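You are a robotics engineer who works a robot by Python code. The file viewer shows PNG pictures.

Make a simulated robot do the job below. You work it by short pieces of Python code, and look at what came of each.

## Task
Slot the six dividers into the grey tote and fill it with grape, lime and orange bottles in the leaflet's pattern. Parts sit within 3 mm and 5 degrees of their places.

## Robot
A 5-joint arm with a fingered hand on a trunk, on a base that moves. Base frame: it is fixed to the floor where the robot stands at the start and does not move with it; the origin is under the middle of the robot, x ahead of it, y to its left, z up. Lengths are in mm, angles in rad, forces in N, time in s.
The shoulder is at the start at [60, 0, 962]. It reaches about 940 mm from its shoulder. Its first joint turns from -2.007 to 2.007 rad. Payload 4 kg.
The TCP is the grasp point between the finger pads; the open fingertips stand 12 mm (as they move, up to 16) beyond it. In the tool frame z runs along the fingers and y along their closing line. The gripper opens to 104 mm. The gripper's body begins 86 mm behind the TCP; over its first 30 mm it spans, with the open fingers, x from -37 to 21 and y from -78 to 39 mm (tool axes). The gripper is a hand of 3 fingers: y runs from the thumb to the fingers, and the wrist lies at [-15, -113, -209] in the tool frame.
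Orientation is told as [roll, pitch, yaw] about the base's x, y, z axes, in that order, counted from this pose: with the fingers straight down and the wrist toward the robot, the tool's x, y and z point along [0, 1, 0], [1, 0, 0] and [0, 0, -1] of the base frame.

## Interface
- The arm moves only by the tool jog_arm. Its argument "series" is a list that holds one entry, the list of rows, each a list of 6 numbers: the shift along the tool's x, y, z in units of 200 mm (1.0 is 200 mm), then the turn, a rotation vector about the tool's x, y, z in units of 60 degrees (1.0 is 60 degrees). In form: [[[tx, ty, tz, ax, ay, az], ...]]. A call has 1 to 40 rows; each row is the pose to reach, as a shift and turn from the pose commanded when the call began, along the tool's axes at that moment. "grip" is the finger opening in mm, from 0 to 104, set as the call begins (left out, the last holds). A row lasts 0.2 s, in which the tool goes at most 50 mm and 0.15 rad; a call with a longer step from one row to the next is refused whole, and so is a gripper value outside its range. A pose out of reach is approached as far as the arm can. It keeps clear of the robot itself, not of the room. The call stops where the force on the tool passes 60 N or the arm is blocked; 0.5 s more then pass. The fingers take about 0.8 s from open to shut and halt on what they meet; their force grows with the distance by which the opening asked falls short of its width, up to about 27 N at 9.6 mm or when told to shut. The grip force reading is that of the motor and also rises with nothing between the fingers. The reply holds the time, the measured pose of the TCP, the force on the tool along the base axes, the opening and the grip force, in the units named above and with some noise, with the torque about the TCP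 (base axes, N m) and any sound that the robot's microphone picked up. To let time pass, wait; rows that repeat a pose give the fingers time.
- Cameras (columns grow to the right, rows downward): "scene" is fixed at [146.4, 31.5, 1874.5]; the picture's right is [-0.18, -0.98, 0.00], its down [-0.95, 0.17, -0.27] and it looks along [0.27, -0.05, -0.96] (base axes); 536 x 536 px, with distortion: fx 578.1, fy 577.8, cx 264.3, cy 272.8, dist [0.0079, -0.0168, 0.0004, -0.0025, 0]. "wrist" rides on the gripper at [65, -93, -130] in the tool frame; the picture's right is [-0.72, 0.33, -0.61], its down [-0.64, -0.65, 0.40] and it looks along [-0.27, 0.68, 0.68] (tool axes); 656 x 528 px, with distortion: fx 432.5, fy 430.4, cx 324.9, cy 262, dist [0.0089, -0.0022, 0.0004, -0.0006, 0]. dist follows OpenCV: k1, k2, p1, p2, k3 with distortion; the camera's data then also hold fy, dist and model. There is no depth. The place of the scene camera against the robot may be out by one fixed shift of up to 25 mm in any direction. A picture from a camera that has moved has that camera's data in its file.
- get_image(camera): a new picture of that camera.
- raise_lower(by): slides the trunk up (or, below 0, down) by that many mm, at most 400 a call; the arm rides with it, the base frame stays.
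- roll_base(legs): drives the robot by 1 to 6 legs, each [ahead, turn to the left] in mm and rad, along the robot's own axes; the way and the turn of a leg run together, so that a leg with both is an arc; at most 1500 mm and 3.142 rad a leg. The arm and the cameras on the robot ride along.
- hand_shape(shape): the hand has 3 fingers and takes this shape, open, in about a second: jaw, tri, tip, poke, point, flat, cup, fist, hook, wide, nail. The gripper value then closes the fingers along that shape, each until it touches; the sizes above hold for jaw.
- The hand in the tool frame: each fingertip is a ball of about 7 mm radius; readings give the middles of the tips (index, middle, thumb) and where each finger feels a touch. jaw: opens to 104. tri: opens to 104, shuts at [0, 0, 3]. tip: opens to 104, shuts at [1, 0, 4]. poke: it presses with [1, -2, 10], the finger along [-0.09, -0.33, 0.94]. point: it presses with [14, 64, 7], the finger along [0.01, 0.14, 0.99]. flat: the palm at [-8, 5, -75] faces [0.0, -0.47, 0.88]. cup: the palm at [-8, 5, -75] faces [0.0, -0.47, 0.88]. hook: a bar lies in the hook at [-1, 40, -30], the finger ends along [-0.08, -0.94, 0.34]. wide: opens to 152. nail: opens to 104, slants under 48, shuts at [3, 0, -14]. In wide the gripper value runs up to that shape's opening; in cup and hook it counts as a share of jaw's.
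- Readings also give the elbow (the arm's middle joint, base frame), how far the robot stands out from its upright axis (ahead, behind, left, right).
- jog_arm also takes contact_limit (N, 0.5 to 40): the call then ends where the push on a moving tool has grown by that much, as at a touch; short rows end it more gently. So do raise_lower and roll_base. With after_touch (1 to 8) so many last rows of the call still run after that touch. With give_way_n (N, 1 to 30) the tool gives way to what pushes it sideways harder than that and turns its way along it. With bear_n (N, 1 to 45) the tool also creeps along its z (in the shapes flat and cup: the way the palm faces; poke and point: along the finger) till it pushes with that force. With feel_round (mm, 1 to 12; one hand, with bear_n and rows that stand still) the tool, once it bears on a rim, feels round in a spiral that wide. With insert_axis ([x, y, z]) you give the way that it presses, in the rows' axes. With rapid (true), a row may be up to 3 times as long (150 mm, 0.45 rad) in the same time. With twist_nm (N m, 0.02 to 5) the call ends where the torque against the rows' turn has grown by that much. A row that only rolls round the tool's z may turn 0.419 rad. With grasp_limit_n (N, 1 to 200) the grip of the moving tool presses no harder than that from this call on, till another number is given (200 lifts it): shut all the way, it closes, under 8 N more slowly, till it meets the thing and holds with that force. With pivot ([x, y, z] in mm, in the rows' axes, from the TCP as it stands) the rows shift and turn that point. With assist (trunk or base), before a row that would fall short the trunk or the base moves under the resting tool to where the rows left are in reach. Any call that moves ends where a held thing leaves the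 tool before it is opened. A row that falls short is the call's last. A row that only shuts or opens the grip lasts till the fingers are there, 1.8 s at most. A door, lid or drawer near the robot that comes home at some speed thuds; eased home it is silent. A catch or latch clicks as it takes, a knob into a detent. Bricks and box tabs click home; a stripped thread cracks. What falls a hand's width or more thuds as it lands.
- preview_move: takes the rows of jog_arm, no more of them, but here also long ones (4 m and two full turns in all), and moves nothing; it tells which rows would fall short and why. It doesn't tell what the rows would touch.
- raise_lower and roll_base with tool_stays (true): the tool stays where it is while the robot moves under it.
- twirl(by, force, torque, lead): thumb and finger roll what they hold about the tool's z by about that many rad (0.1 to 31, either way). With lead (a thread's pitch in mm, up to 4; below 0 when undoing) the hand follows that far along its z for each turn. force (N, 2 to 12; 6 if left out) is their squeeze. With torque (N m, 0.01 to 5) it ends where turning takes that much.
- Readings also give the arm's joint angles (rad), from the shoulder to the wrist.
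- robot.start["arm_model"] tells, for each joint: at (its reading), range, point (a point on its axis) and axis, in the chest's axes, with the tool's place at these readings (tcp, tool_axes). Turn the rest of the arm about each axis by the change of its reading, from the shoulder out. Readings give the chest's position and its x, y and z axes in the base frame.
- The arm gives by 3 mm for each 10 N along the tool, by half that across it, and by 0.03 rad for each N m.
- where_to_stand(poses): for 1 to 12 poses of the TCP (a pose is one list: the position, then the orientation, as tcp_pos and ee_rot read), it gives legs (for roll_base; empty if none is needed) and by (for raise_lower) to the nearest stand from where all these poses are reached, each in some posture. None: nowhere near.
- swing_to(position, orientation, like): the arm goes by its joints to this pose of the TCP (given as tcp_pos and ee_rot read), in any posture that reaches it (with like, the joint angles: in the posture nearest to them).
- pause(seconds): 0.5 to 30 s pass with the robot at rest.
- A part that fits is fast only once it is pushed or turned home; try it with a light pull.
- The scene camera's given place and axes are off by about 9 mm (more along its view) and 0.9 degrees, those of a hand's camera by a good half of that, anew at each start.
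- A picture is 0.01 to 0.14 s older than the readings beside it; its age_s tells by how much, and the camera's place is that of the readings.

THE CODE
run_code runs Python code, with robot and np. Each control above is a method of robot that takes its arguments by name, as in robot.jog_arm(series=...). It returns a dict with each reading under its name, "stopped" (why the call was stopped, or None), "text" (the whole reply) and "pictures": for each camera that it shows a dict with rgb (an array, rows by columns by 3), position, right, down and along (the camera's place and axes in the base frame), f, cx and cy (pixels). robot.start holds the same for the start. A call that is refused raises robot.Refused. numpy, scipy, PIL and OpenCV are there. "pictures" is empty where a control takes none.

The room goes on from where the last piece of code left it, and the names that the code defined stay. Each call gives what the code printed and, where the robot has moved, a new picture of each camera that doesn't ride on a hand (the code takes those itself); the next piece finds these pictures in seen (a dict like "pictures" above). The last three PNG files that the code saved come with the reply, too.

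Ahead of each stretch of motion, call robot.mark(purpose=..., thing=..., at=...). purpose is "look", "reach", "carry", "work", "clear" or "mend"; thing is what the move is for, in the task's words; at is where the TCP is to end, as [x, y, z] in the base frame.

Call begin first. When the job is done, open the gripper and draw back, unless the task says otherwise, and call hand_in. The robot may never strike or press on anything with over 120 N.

Request:
begin()

```text
The code runs in /workdir/runs/start0.
time: 0.0
tcp_pos: [288.2, -579.8, 1019.4]
ee_rot: [-0.009, -0.001, -1.206]
force: [-0.4, -0.1, 0.1]
wrist_torque: [0.0, 0.03, 0.01]
opening: 103.8
gripper_force: 0.1
shape: jaw
fingertips: [[5.8, 57.0, 3.1], [-12.1, 58.8, 4.4], [1.0, -58.9, 2.0]]
joint angles: [1.218, 0.363, 0.0, 1.417, 0.0, 0.716, -0.016]
elbow: [114.4, -145.6, 1265.3]
trunk travel left (down, up): [-475.0, 515.0]
robot x, y, heading: [0.9, 1.3, 0.003]
stands out: [329.0, 286.0, 326.0, 658.0]
chest position: [-0.3, 0.2, 962.7]
chest axes: [[1.0, 0.0, 0.0], [0.0, 1.0, 0.0001], [0.0, -0.0001, 1.0]]
at 0 s; pictures: scene
```

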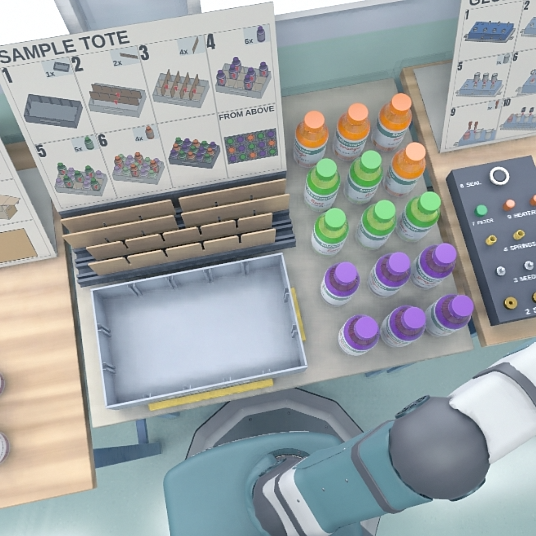

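```python
import json, cv2
from PIL import Image
print(robot.start.keys())
print(json.dumps({k:v for k,v in robot.start.items() if k not in('pictures',)},default=str,indent=0)[:6000])
p=robot.start['pictures']['scene']
print({k:v for k,v in p.items() if k!='rgb'})
S0=p
im=Image.fromarray(p['rgb'])
im.resize((1608,1608),Image.LANCZOS).save('s0.png')
im.crop((0,0,300,220)).resize((1800,1320),Image.LANCZOS).save('s0_leaf.png')
w=robot.get_image(camera='wrist')
print(w.keys())
W0=w['pictures']['wrist']
print({k:v for k,v in W0.items() if k!='rgb'})
Image.fromarray(W0['rgb']).save('w0.png')
```

```text
dict_keys(['stopped', 'text', 'time', 'tcp_pos', 'ee_rot', 'force', 'wrist_torque', 'opening', 'gripper_force', 'shape', 'fingertips', 'joint angles', 'elbow', 'trunk travel left (down, up)', 'robot x, y, heading', 'stands out', 'chest position', 'chest axes', 'pictures', 'arm_model'])
{
"stopped": null,
"text": "time: 0.0\ntcp_pos: [288.2, -579.8, 1019.4]\nee_rot: [-0.009, -0.001, -1.206]\nforce: [-0.4, -0.1, 0.1]\nwrist_torque: [0.0, 0.03, 0.01]\nopening: 103.8\ngripper_force: 0.1\nshape: jaw\nfingertips: [[5.8, 57.0, 3.1], [-12.1, 58.8, 4.4], [1.0, -58.9, 2.0]]\njoint angles: [1.218, 0.363, 0.0, 1.417, 0.0, 0.716, -0.016]\nelbow: [114.4, -145.6, 1265.3]\ntrunk travel left (down, up): [-475.0, 515.0]\nrobot x, y, heading: [0.9, 1.3, 0.003]\nstands out: [329.0, 286.0, 326.0, 658.0]\nchest position: [-0.3, 0.2, 962.7]\nchest axes: [[1.0, 0.0, 0.0], [0.0, 1.0, 0.0001], [0.0, -0.0001, 1.0]]",
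"time": 0.0,
"tcp_pos": [
288.2,
-579.8,
1019.4
],
"ee_rot": [
-0.009,
-0.001,
-1.206
],
"force": [
-0.4,
-0.1,
0.1
],
"wrist_torque": [
0.0,
0.03,
0.01
],
"opening": 103.8,
"gripper_force": 0.1,
"shape": "jaw",
"fingertips": [
[
5.8,
57.0,
3.1
],
[
-12.1,
58.8,
4.4
],
[
1.0,
-58.9,
2.0
]
],
"joint angles": [
1.218,
0.363,
0.0,
1.417,
0.0,
0.716,
-0.016
],
"elbow": [
114.4,
-145.6,
1265.3
],
"trunk travel left (down, up)": [
-475.0,
515.0
],
"robot x, y, heading": [
0.9,
1.3,
0.003
],
"stands out": [
329.0,
286.0,
326.0,
658.0
],
"chest position": [
-0.3,
0.2,
962.7
],
"chest axes": [
[
1.0,
0.0,
0.0
],
[
0.0,
1.0,
0.0001
],
[
0.0,
-0.0001,
1.0
]
],
"arm_model": {
"at": [
1.21841,
0.36303,
0.0,
1.41703,
0.0,
0.71558,
-0.01501
],
"range": [
[
-1.95477,
1.95477
],
[
-0.31416,
2.70526
],
[
0.0,
0.0
],
[
0.03491,
2.56563
],
[
0.0,
0.0
],
[
-2.00713,
2.00713
],
[
-3.00197,
3.00197
]
],
"point": [
[
60.0,
0.1,
-99.9
],
[
60.0,
0.1,
0.1
],
[
72.5,
-33.9,
95.2
],
[
113.7,
-145.8,
304.0
],
[
154.7,
-257.3,
317.0
],
[
236.1,
-478.7,
266.9
],
[
250.6,
-518.2,
211.0
]
],
"axis": [
[
0.0,
-0.0001,
-1.0
],
[
0.9385,
0.3452,
0.0
],
[
0.0,
0.0,
0.0
],
[
0.9385,
0.3452,
0.0
],
[
0.0,
0.0,
0.0
],
[
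0.9385,
0.3452,
0.0
],
[
0.2078,
-0.5649,
-0.7986
]
],
"slides": [
false,
false,
false,
false,
false,
false,
false
],
"tcp": [
288.9,
-580.0,
57.6
],
"tool_axes": [
[
0.9343,
0.3564,
-0.009
],
[
0.3564,
-0.9343,
0.0
],
[
-0.0084,
-0.0033,
-1.0
]
]
}
}
{'position': array([ 146.4,   31.5, 1874.5]), 'right': array([-0.1803, -0.9836,  0.    ]), 'down': array([-0.946 ,  0.1734, -0.2739]), 'along': array([ 0.2694, -0.0494, -0.9618]), 'f': 578.1, 'cx': 264.3, 'cy': 272.8, 'fy': 577.8, 'dist': array([ 0.0079, -0.0168,  0.0004, -0.0025,  0.    ]), 'model': 'radial', 'age_s': 0.077}
dict_keys(['stopped', 'text', 'taken', 'pictures'])
{'position': array([ 318.1, -468.6, 1148.7]), 'right': array([-0.5518, -0.5584,  0.6194]), 'down': array([-0.8339,  0.3813, -0.3991]), 'along': array([-0.0132, -0.7367, -0.6761]), 'f': 432.5, 'cx': 324.9, 'cy': 262.0, 'fy': 430.4, 'dist': array([ 0.0089, -0.0022,  0.0004, -0.0006,  0.    ]), 'model': 'radial', 'age_s': 0.036}
at 0 s; pictures: s0.png, s0_leaf.png, w0.png
```

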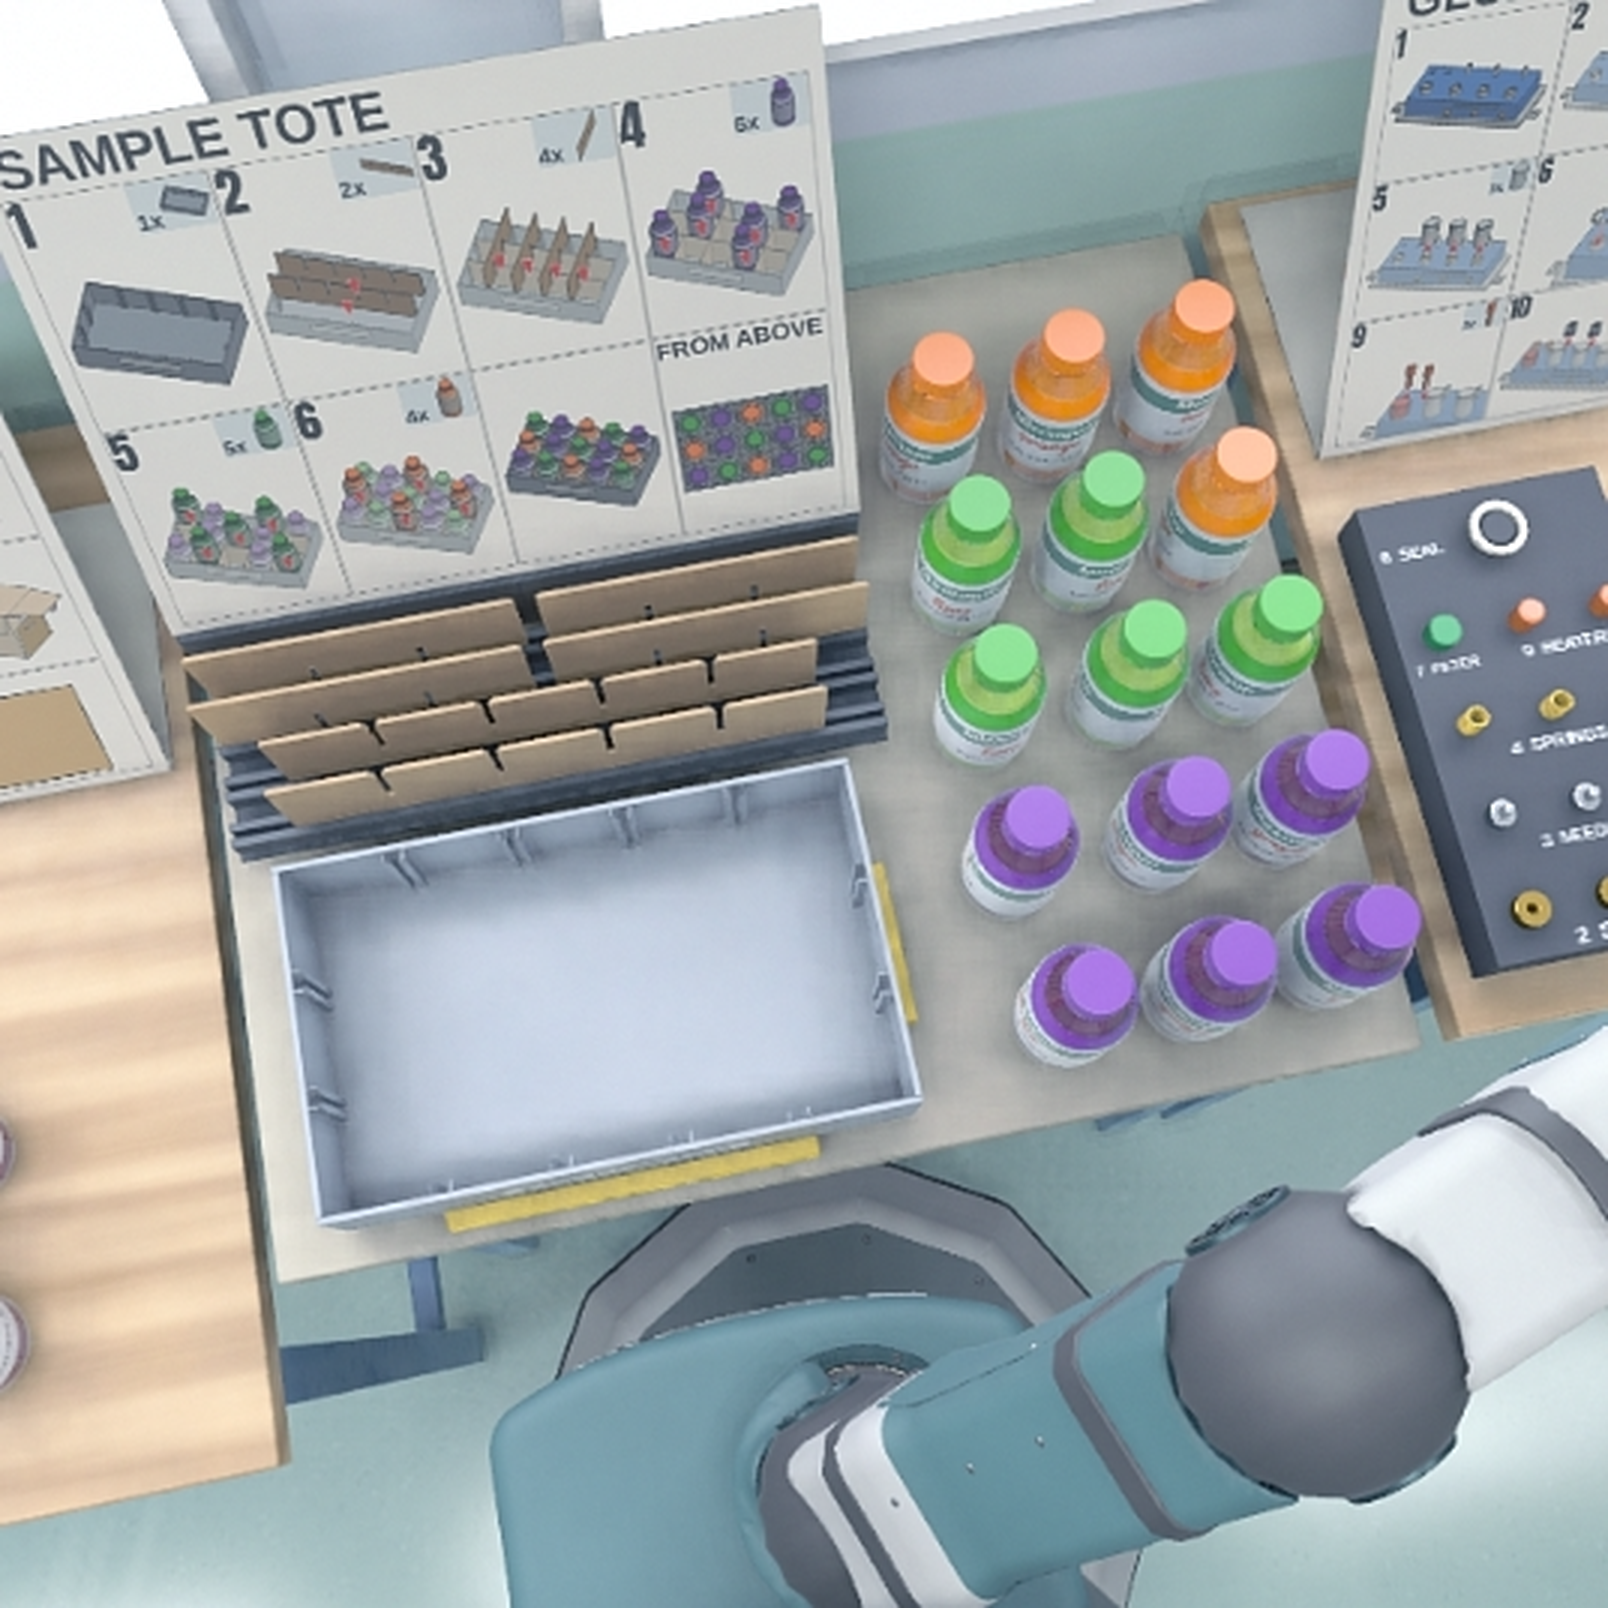

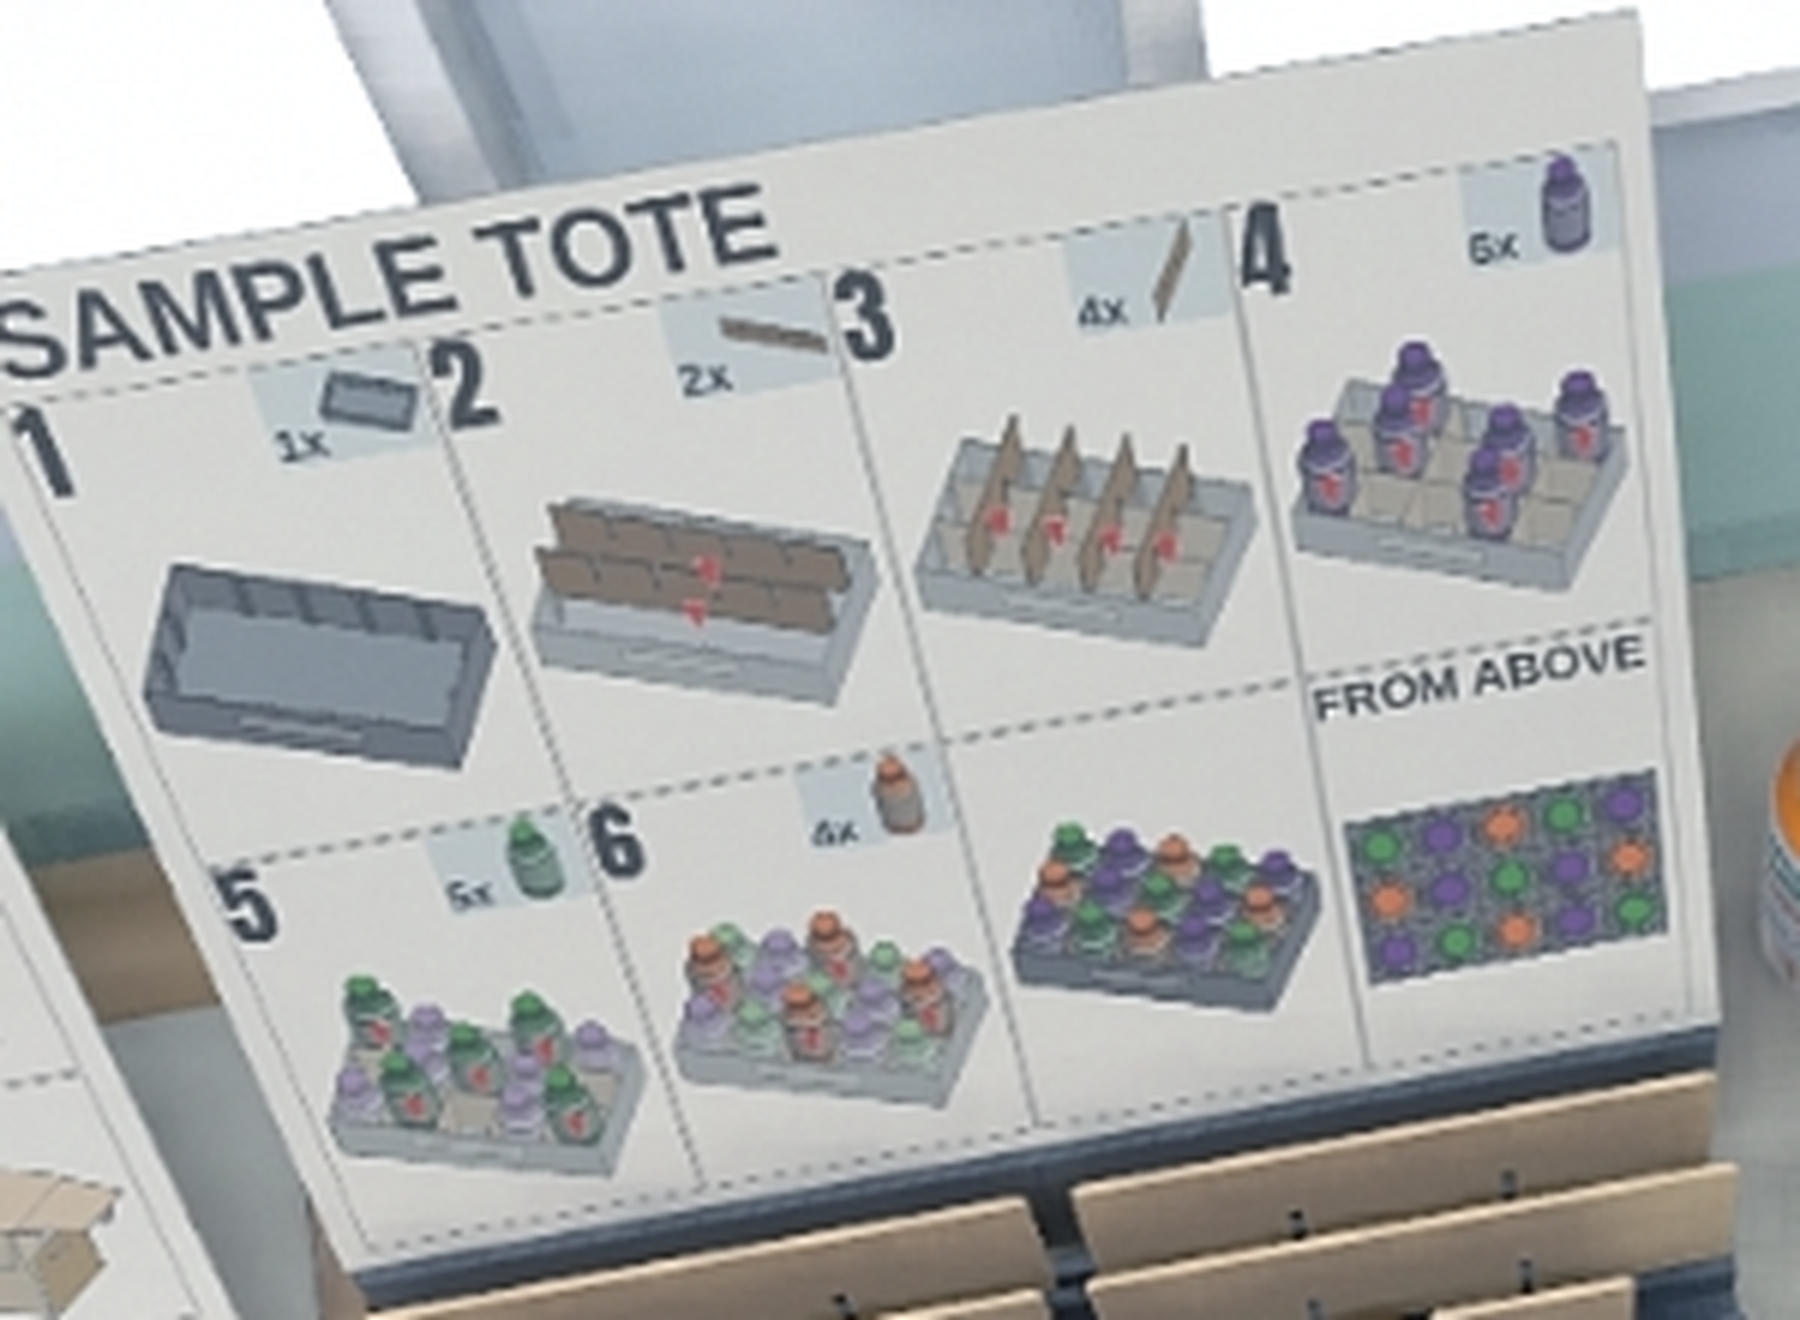

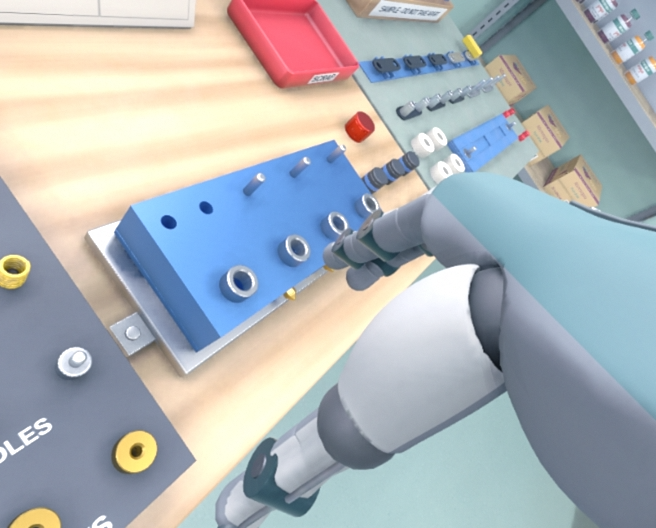

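```python
from scipy.spatial.transform import Rotation as Rot
from scipy.optimize import least_squares
np.set_printoptions(precision=2,suppress=True,linewidth=160)
def grab(cam,n=6):
    ps=[robot.get_image(camera=cam)['pictures'][cam] for _ in range(n)]
    p=dict(ps[-1]); p['rgb']=np.clip(np.mean([q['rgb'].astype(float) for q in ps],0)+.5,0,255).astype(np.uint8)
    for k in('position','right','down','along'): p[k]=np.mean([q[k] for q in ps],0)
    p['pos_sd']=np.std([q['position'] for q in ps],0)
    return p
def KD(p): return np.array([[p['f'],0,p['cx']],[0,p['fy'],p['cy']],[0,0,1.]]),np.array(p['dist'],float)
def camR(p):
    M=np.array([p['right'],p['down'],p['along']]).T
    u,s,vt=np.linalg.svd(M); return u@vt
def ray(p,uv):
    K,D=KD(p); n=cv2.undistortPoints(np.array(uv,float).reshape(-1,1,2),K,D).reshape(-1,2)
    d=np.c_[n,np.ones(len(n))]@camR(p).T
    return d/np.linalg.norm(d,axis=1)[:,None]
def bp(p,uv,z):
    d=ray(p,uv); t=(z-p['position'][2])/d[:,2]
    return p['position']+d*t[:,None]
def proj(p,X):
    X=np.array(X,float).reshape(-1,3); c=(X-p['position'])@camR(p)
    K,D=KD(p); x=c[:,0]/c[:,2]; y=c[:,1]/c[:,2]; r2=x*x+y*y
    k=1+D[0]*r2+D[1]*r2*r2
    xd=x*k+2*D[2]*x*y+D[3]*(r2+2*x*x); yd=y*k+D[2]*(r2+2*y*y)+2*D[3]*x*y
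    return np.c_[K[0,0]*xd+K[0,2],K[1,1]*yd+K[1,2]]
from PIL import ImageDraw
def crop(p,box,s,name,pts=None,lines=None,grid=10,gamma=None):
    x0,y0,x1,y1=box
    a=p['rgb'] if isinstance(p,dict) else p
    im=Image.fromarray(a).crop(box).resize((int((x1-x0)*s),int((y1-y0)*s)),Image.BICUBIC)
    if gamma:
        from PIL import ImageOps
        im=ImageOps.autocontrast(im,cutoff=0.5)
    d=ImageDraw.Draw(im)
    f=lambda u,v:((u-x0+.5)*s,(v-y0+.5)*s)
    if grid:
        for u in range((x0//grid+1)*grid,x1,grid):
            X,_=f(u,0); d.line([X,0,X,8],fill=(255,0,0)); d.text((X+2,8),str(u),fill=(255,0,0))
        for v in range((y0//grid+1)*grid,y1,grid):
            _,Y=f(0,v); d.line([0,Y,8,Y],fill=(255,0,0)); d.text((10,Y-5),str(v),fill=(255,0,0))
    if lines is not None:
        for L in lines:
            d.line([f(*q) for q in L],fill=(255,0,0),width=1)
    if pts is not None:
        for u,v in pts:
            X,Y=f(u,v); d.line([X-5,Y,X+5,Y],fill=(255,0,255)); d.line([X,Y-5,X,Y+5],fill=(255,0,255))
    if name: im.save(name)
    return im
S0=grab('scene',16); W0=grab('wrist',8); print(S0['pos_sd'],W0['pos_sd'])
crop(S0,(50,170,320,430),6,'a.png')
crop(S0,(50,170,190,300),11,'b.png')
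crop(S0,(170,165,310,295),11,'c.png')
for z in (750,800,850):
    print(z,bp(S0,[(92,427),(472,348),(395,78),(96,487),(485,345),(91,290),(282,253),(307,367),(106,407)],z).round(0).tolist())
print(proj(S0,[114.4,-145.6,1265.3]),proj(S0,[60,0,962]))
```

```text
[0. 0. 0.] [0. 0. 0.]
750 [[224.0, 345.0, 750.0], [238.0, -398.0, 750.0], [855.0, -396.0, 750.0], [117.0, 349.0, 750.0], [239.0, -425.0, 750.0], [489.0, 321.0, 750.0], [496.0, -69.0, 750.0], [260.0, -73.0, 750.0], [255.0, 316.0, 750.0]]
800 [[220.0, 331.0, 800.0], [234.0, -379.0, 800.0], [823.0, -377.0, 800.0], [118.0, 334.0, 800.0], [235.0, -404.0, 800.0], [473.0, 308.0, 800.0], [481.0, -65.0, 800.0], [255.0, -69.0, 800.0], [251.0, 303.0, 800.0]]
850 [[217.0, 317.0, 850.0], [230.0, -360.0, 850.0], [792.0, -358.0, 850.0], [119.0, 320.0, 850.0], [231.0, -384.0, 850.0], [458.0, 295.0, 850.0], [465.0, -60.0, 850.0], [250.0, -64.0, 850.0], [246.0, 291.0, 850.0]]
[[441.5  436.85]] [[295.56 493.23]]
at 0 s; pictures: a.png, b.png, c.png
```

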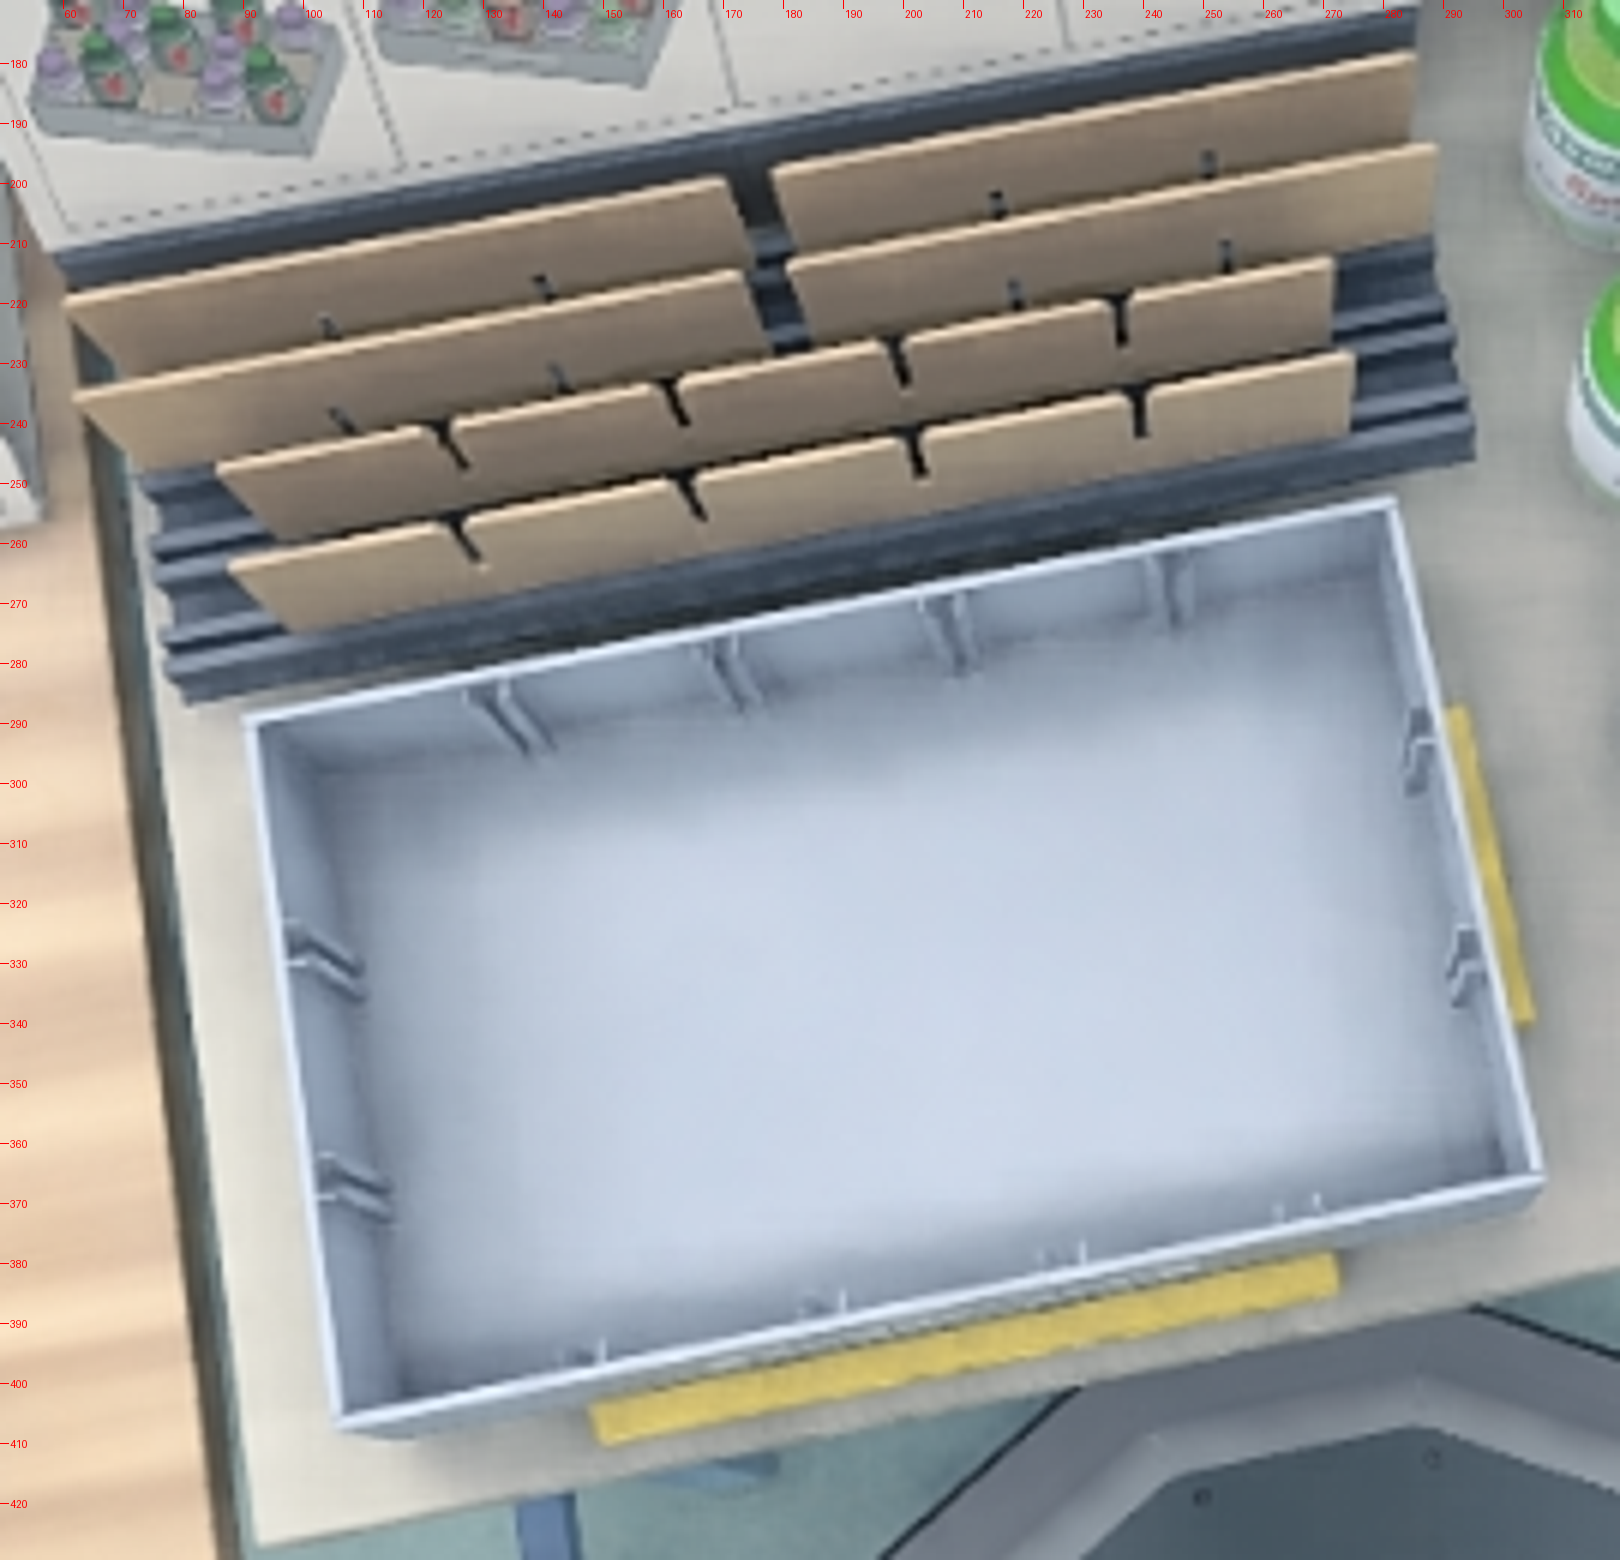

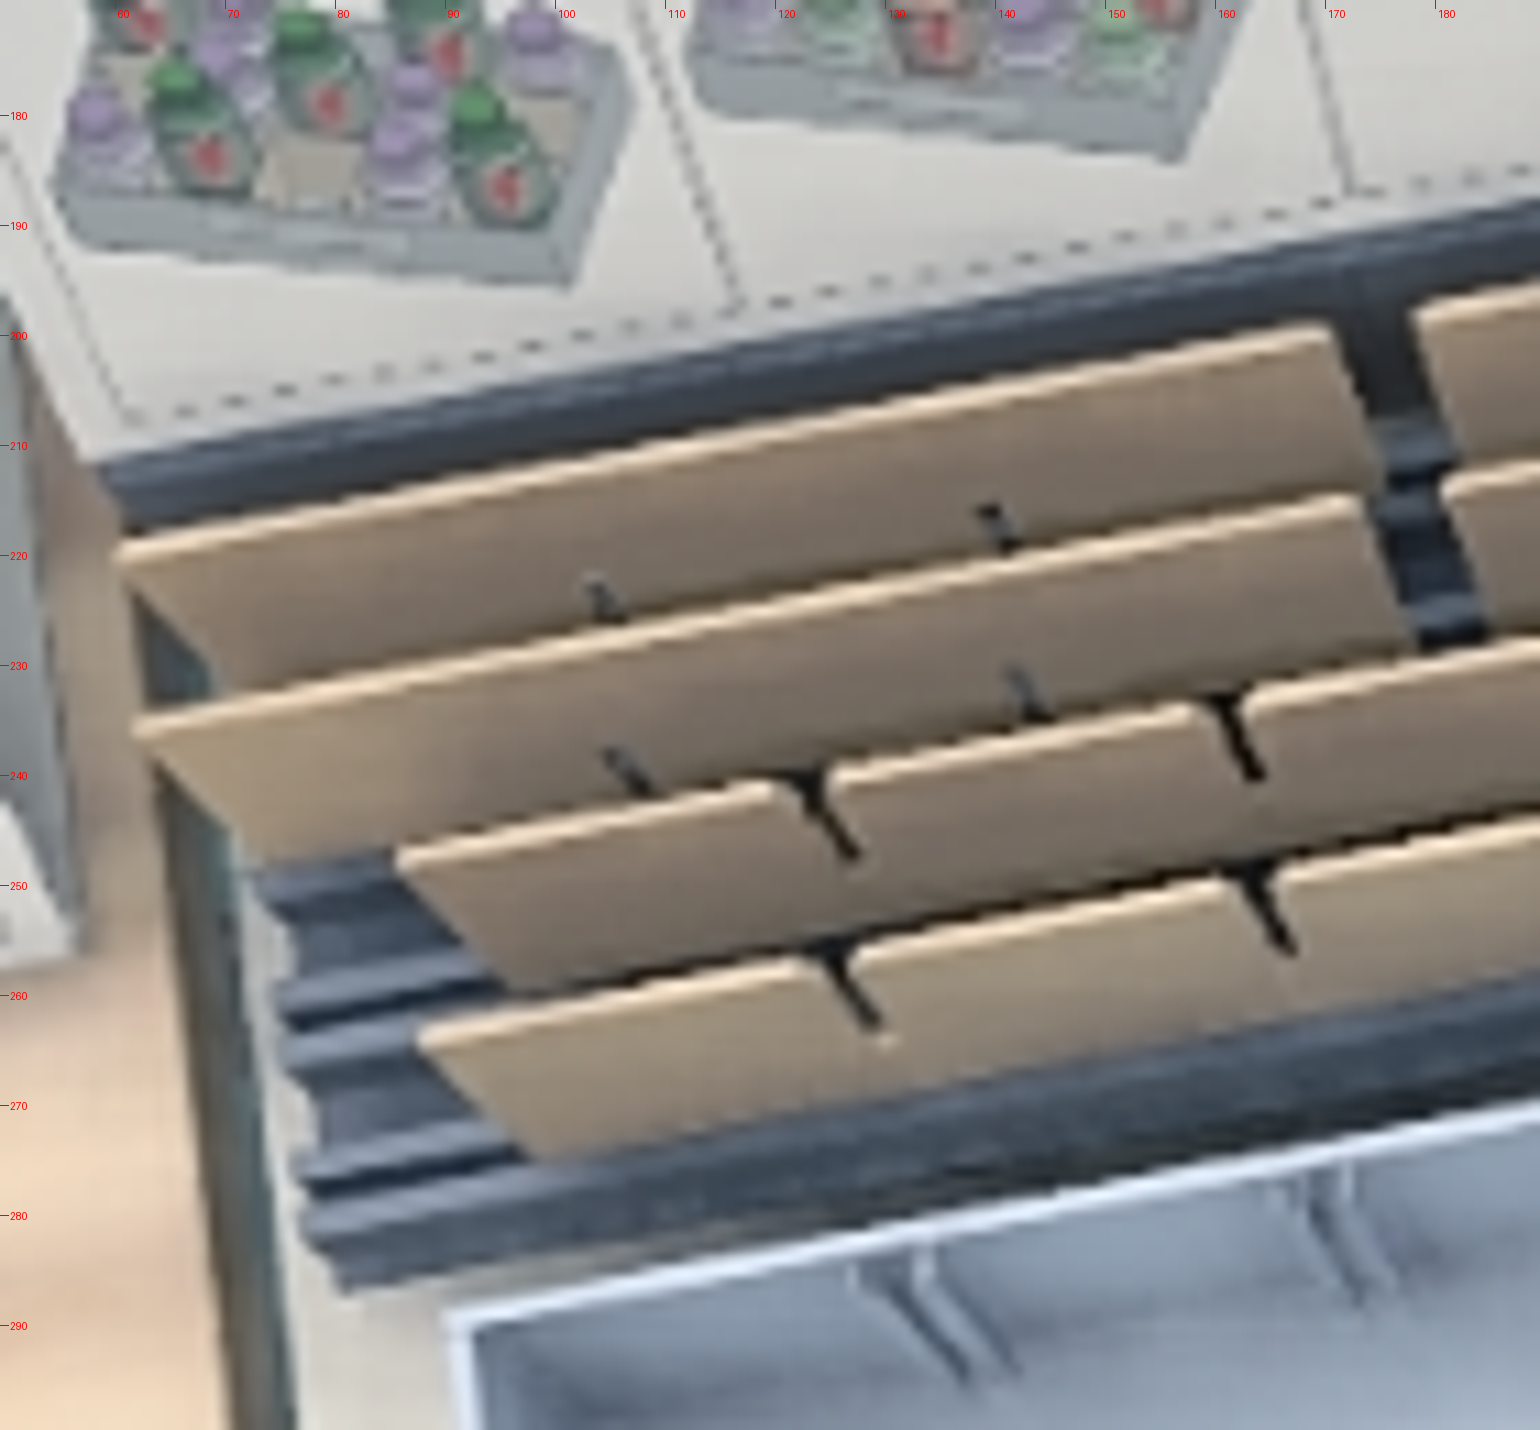

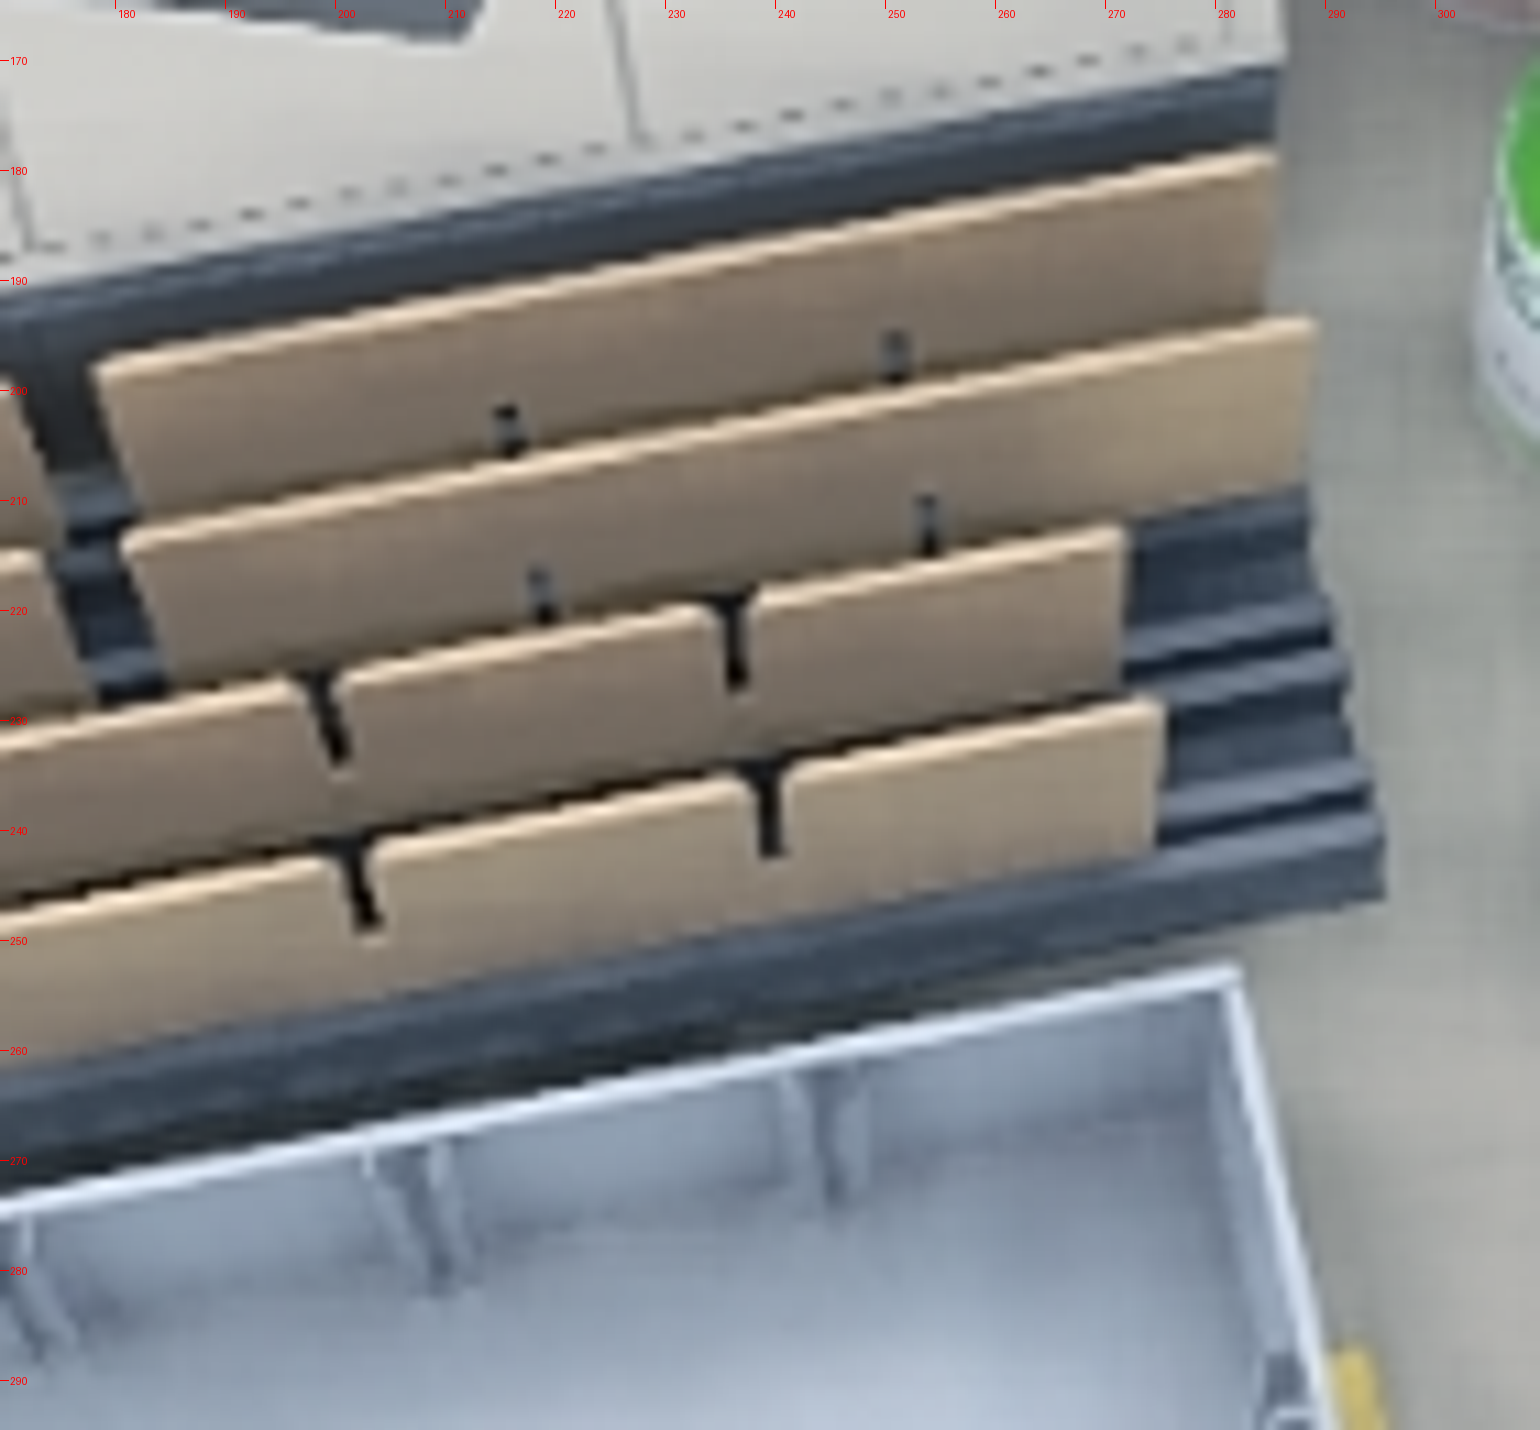

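```python
for z in (700,750,800,850,900):
    a=bp(S0,[(510.6,302.8),(538.6,296.5)],z); b=bp(W0,[(135,451),(33,531)],z)
    print(z,np.linalg.norm(a[0]-a[1]).round(1),np.linalg.norm(b[0]-b[1]).round(1),a.round(0).tolist(),b.round(0).tolist())
crop(S0,(60,340,536,536),3.4,'a.png',grid=20)
crop(W0,(0,0,656,528),2.4,'b.png',grid=40)
for z in (0,30,100):
    print(z,bp(S0,[(160,443),(161,453),(96,467),(142,443),(175,416),(367,374),(390,372),(186,447),(230,402),(297,388),(340,400),(363,432)],z).round(0)[:,:2].tolist())
for z in (700,800,860):
    print('trunk',z,bp(S0,[(164,480),(169,470),(200,452),(240,439),(290,432),(335,437),(170,535)],z).round(0)[:,:2].tolist())
```

```text
700 61.9 88.1 [[319.0, -523.0, 700.0], [321.0, -584.0, 700.0]] [[263.0, -599.0, 700.0], [264.0, -511.0, 700.0]]
750 59.2 78.3 [[312.0, -499.0, 750.0], [314.0, -558.0, 750.0]] [[270.0, -584.0, 750.0], [270.0, -506.0, 750.0]]
800 56.6 68.4 [[304.0, -475.0, 800.0], [306.0, -532.0, 800.0]] [[276.0, -570.0, 800.0], [276.0, -502.0, 800.0]]
850 54.0 58.6 [[297.0, -452.0, 850.0], [299.0, -506.0, 850.0]] [[282.0, -555.0, 850.0], [282.0, -497.0, 850.0]]
900 51.3 48.8 [[289.0, -428.0, 900.0], [291.0, -480.0, 900.0]] [[288.0, -541.0, 900.0], [288.0, -492.0, 900.0]]
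0 [[189.0, 352.0], [159.0, 353.0], [155.0, 554.0], [199.0, 407.0], [261.0, 296.0], [279.0, -329.0], [272.0, -403.0], [163.0, 275.0], [272.0, 119.0], [277.0, -99.0], [215.0, -226.0], [107.0, -275.0]]
30 [[188.0, 347.0], [159.0, 348.0], [154.0, 546.0], [198.0, 401.0], [259.0, 291.0], [277.0, -323.0], [270.0, -396.0], [162.0, 271.0], [270.0, 117.0], [275.0, -97.0], [214.0, -221.0], [107.0, -270.0]]
100 [[187.0, 335.0], [158.0, 336.0], [154.0, 526.0], [196.0, 387.0], [255.0, 281.0], [272.0, -309.0], [265.0, -380.0], [162.0, 262.0], [266.0, 114.0], [270.0, -92.0], [212.0, -212.0], [109.0, -259.0]]
trunk 700 [[104.0, 234.0], [121.0, 222.0], [142.0, 159.0], [152.0, 78.0], [147.0, -20.0], [122.0, -105.0], [6.0, 236.0]]
trunk 800 [[108.0, 217.0], [123.0, 206.0], [143.0, 148.0], [152.0, 74.0], [147.0, -16.0], [124.0, -93.0], [18.0, 218.0]]
trunk 860 [[110.0, 206.0], [124.0, 196.0], [143.0, 141.0], [151.0, 72.0], [147.0, -13.0], [125.0, -86.0], [25.0, 208.0]]
at 0 s; pictures: a.png, b.png
```

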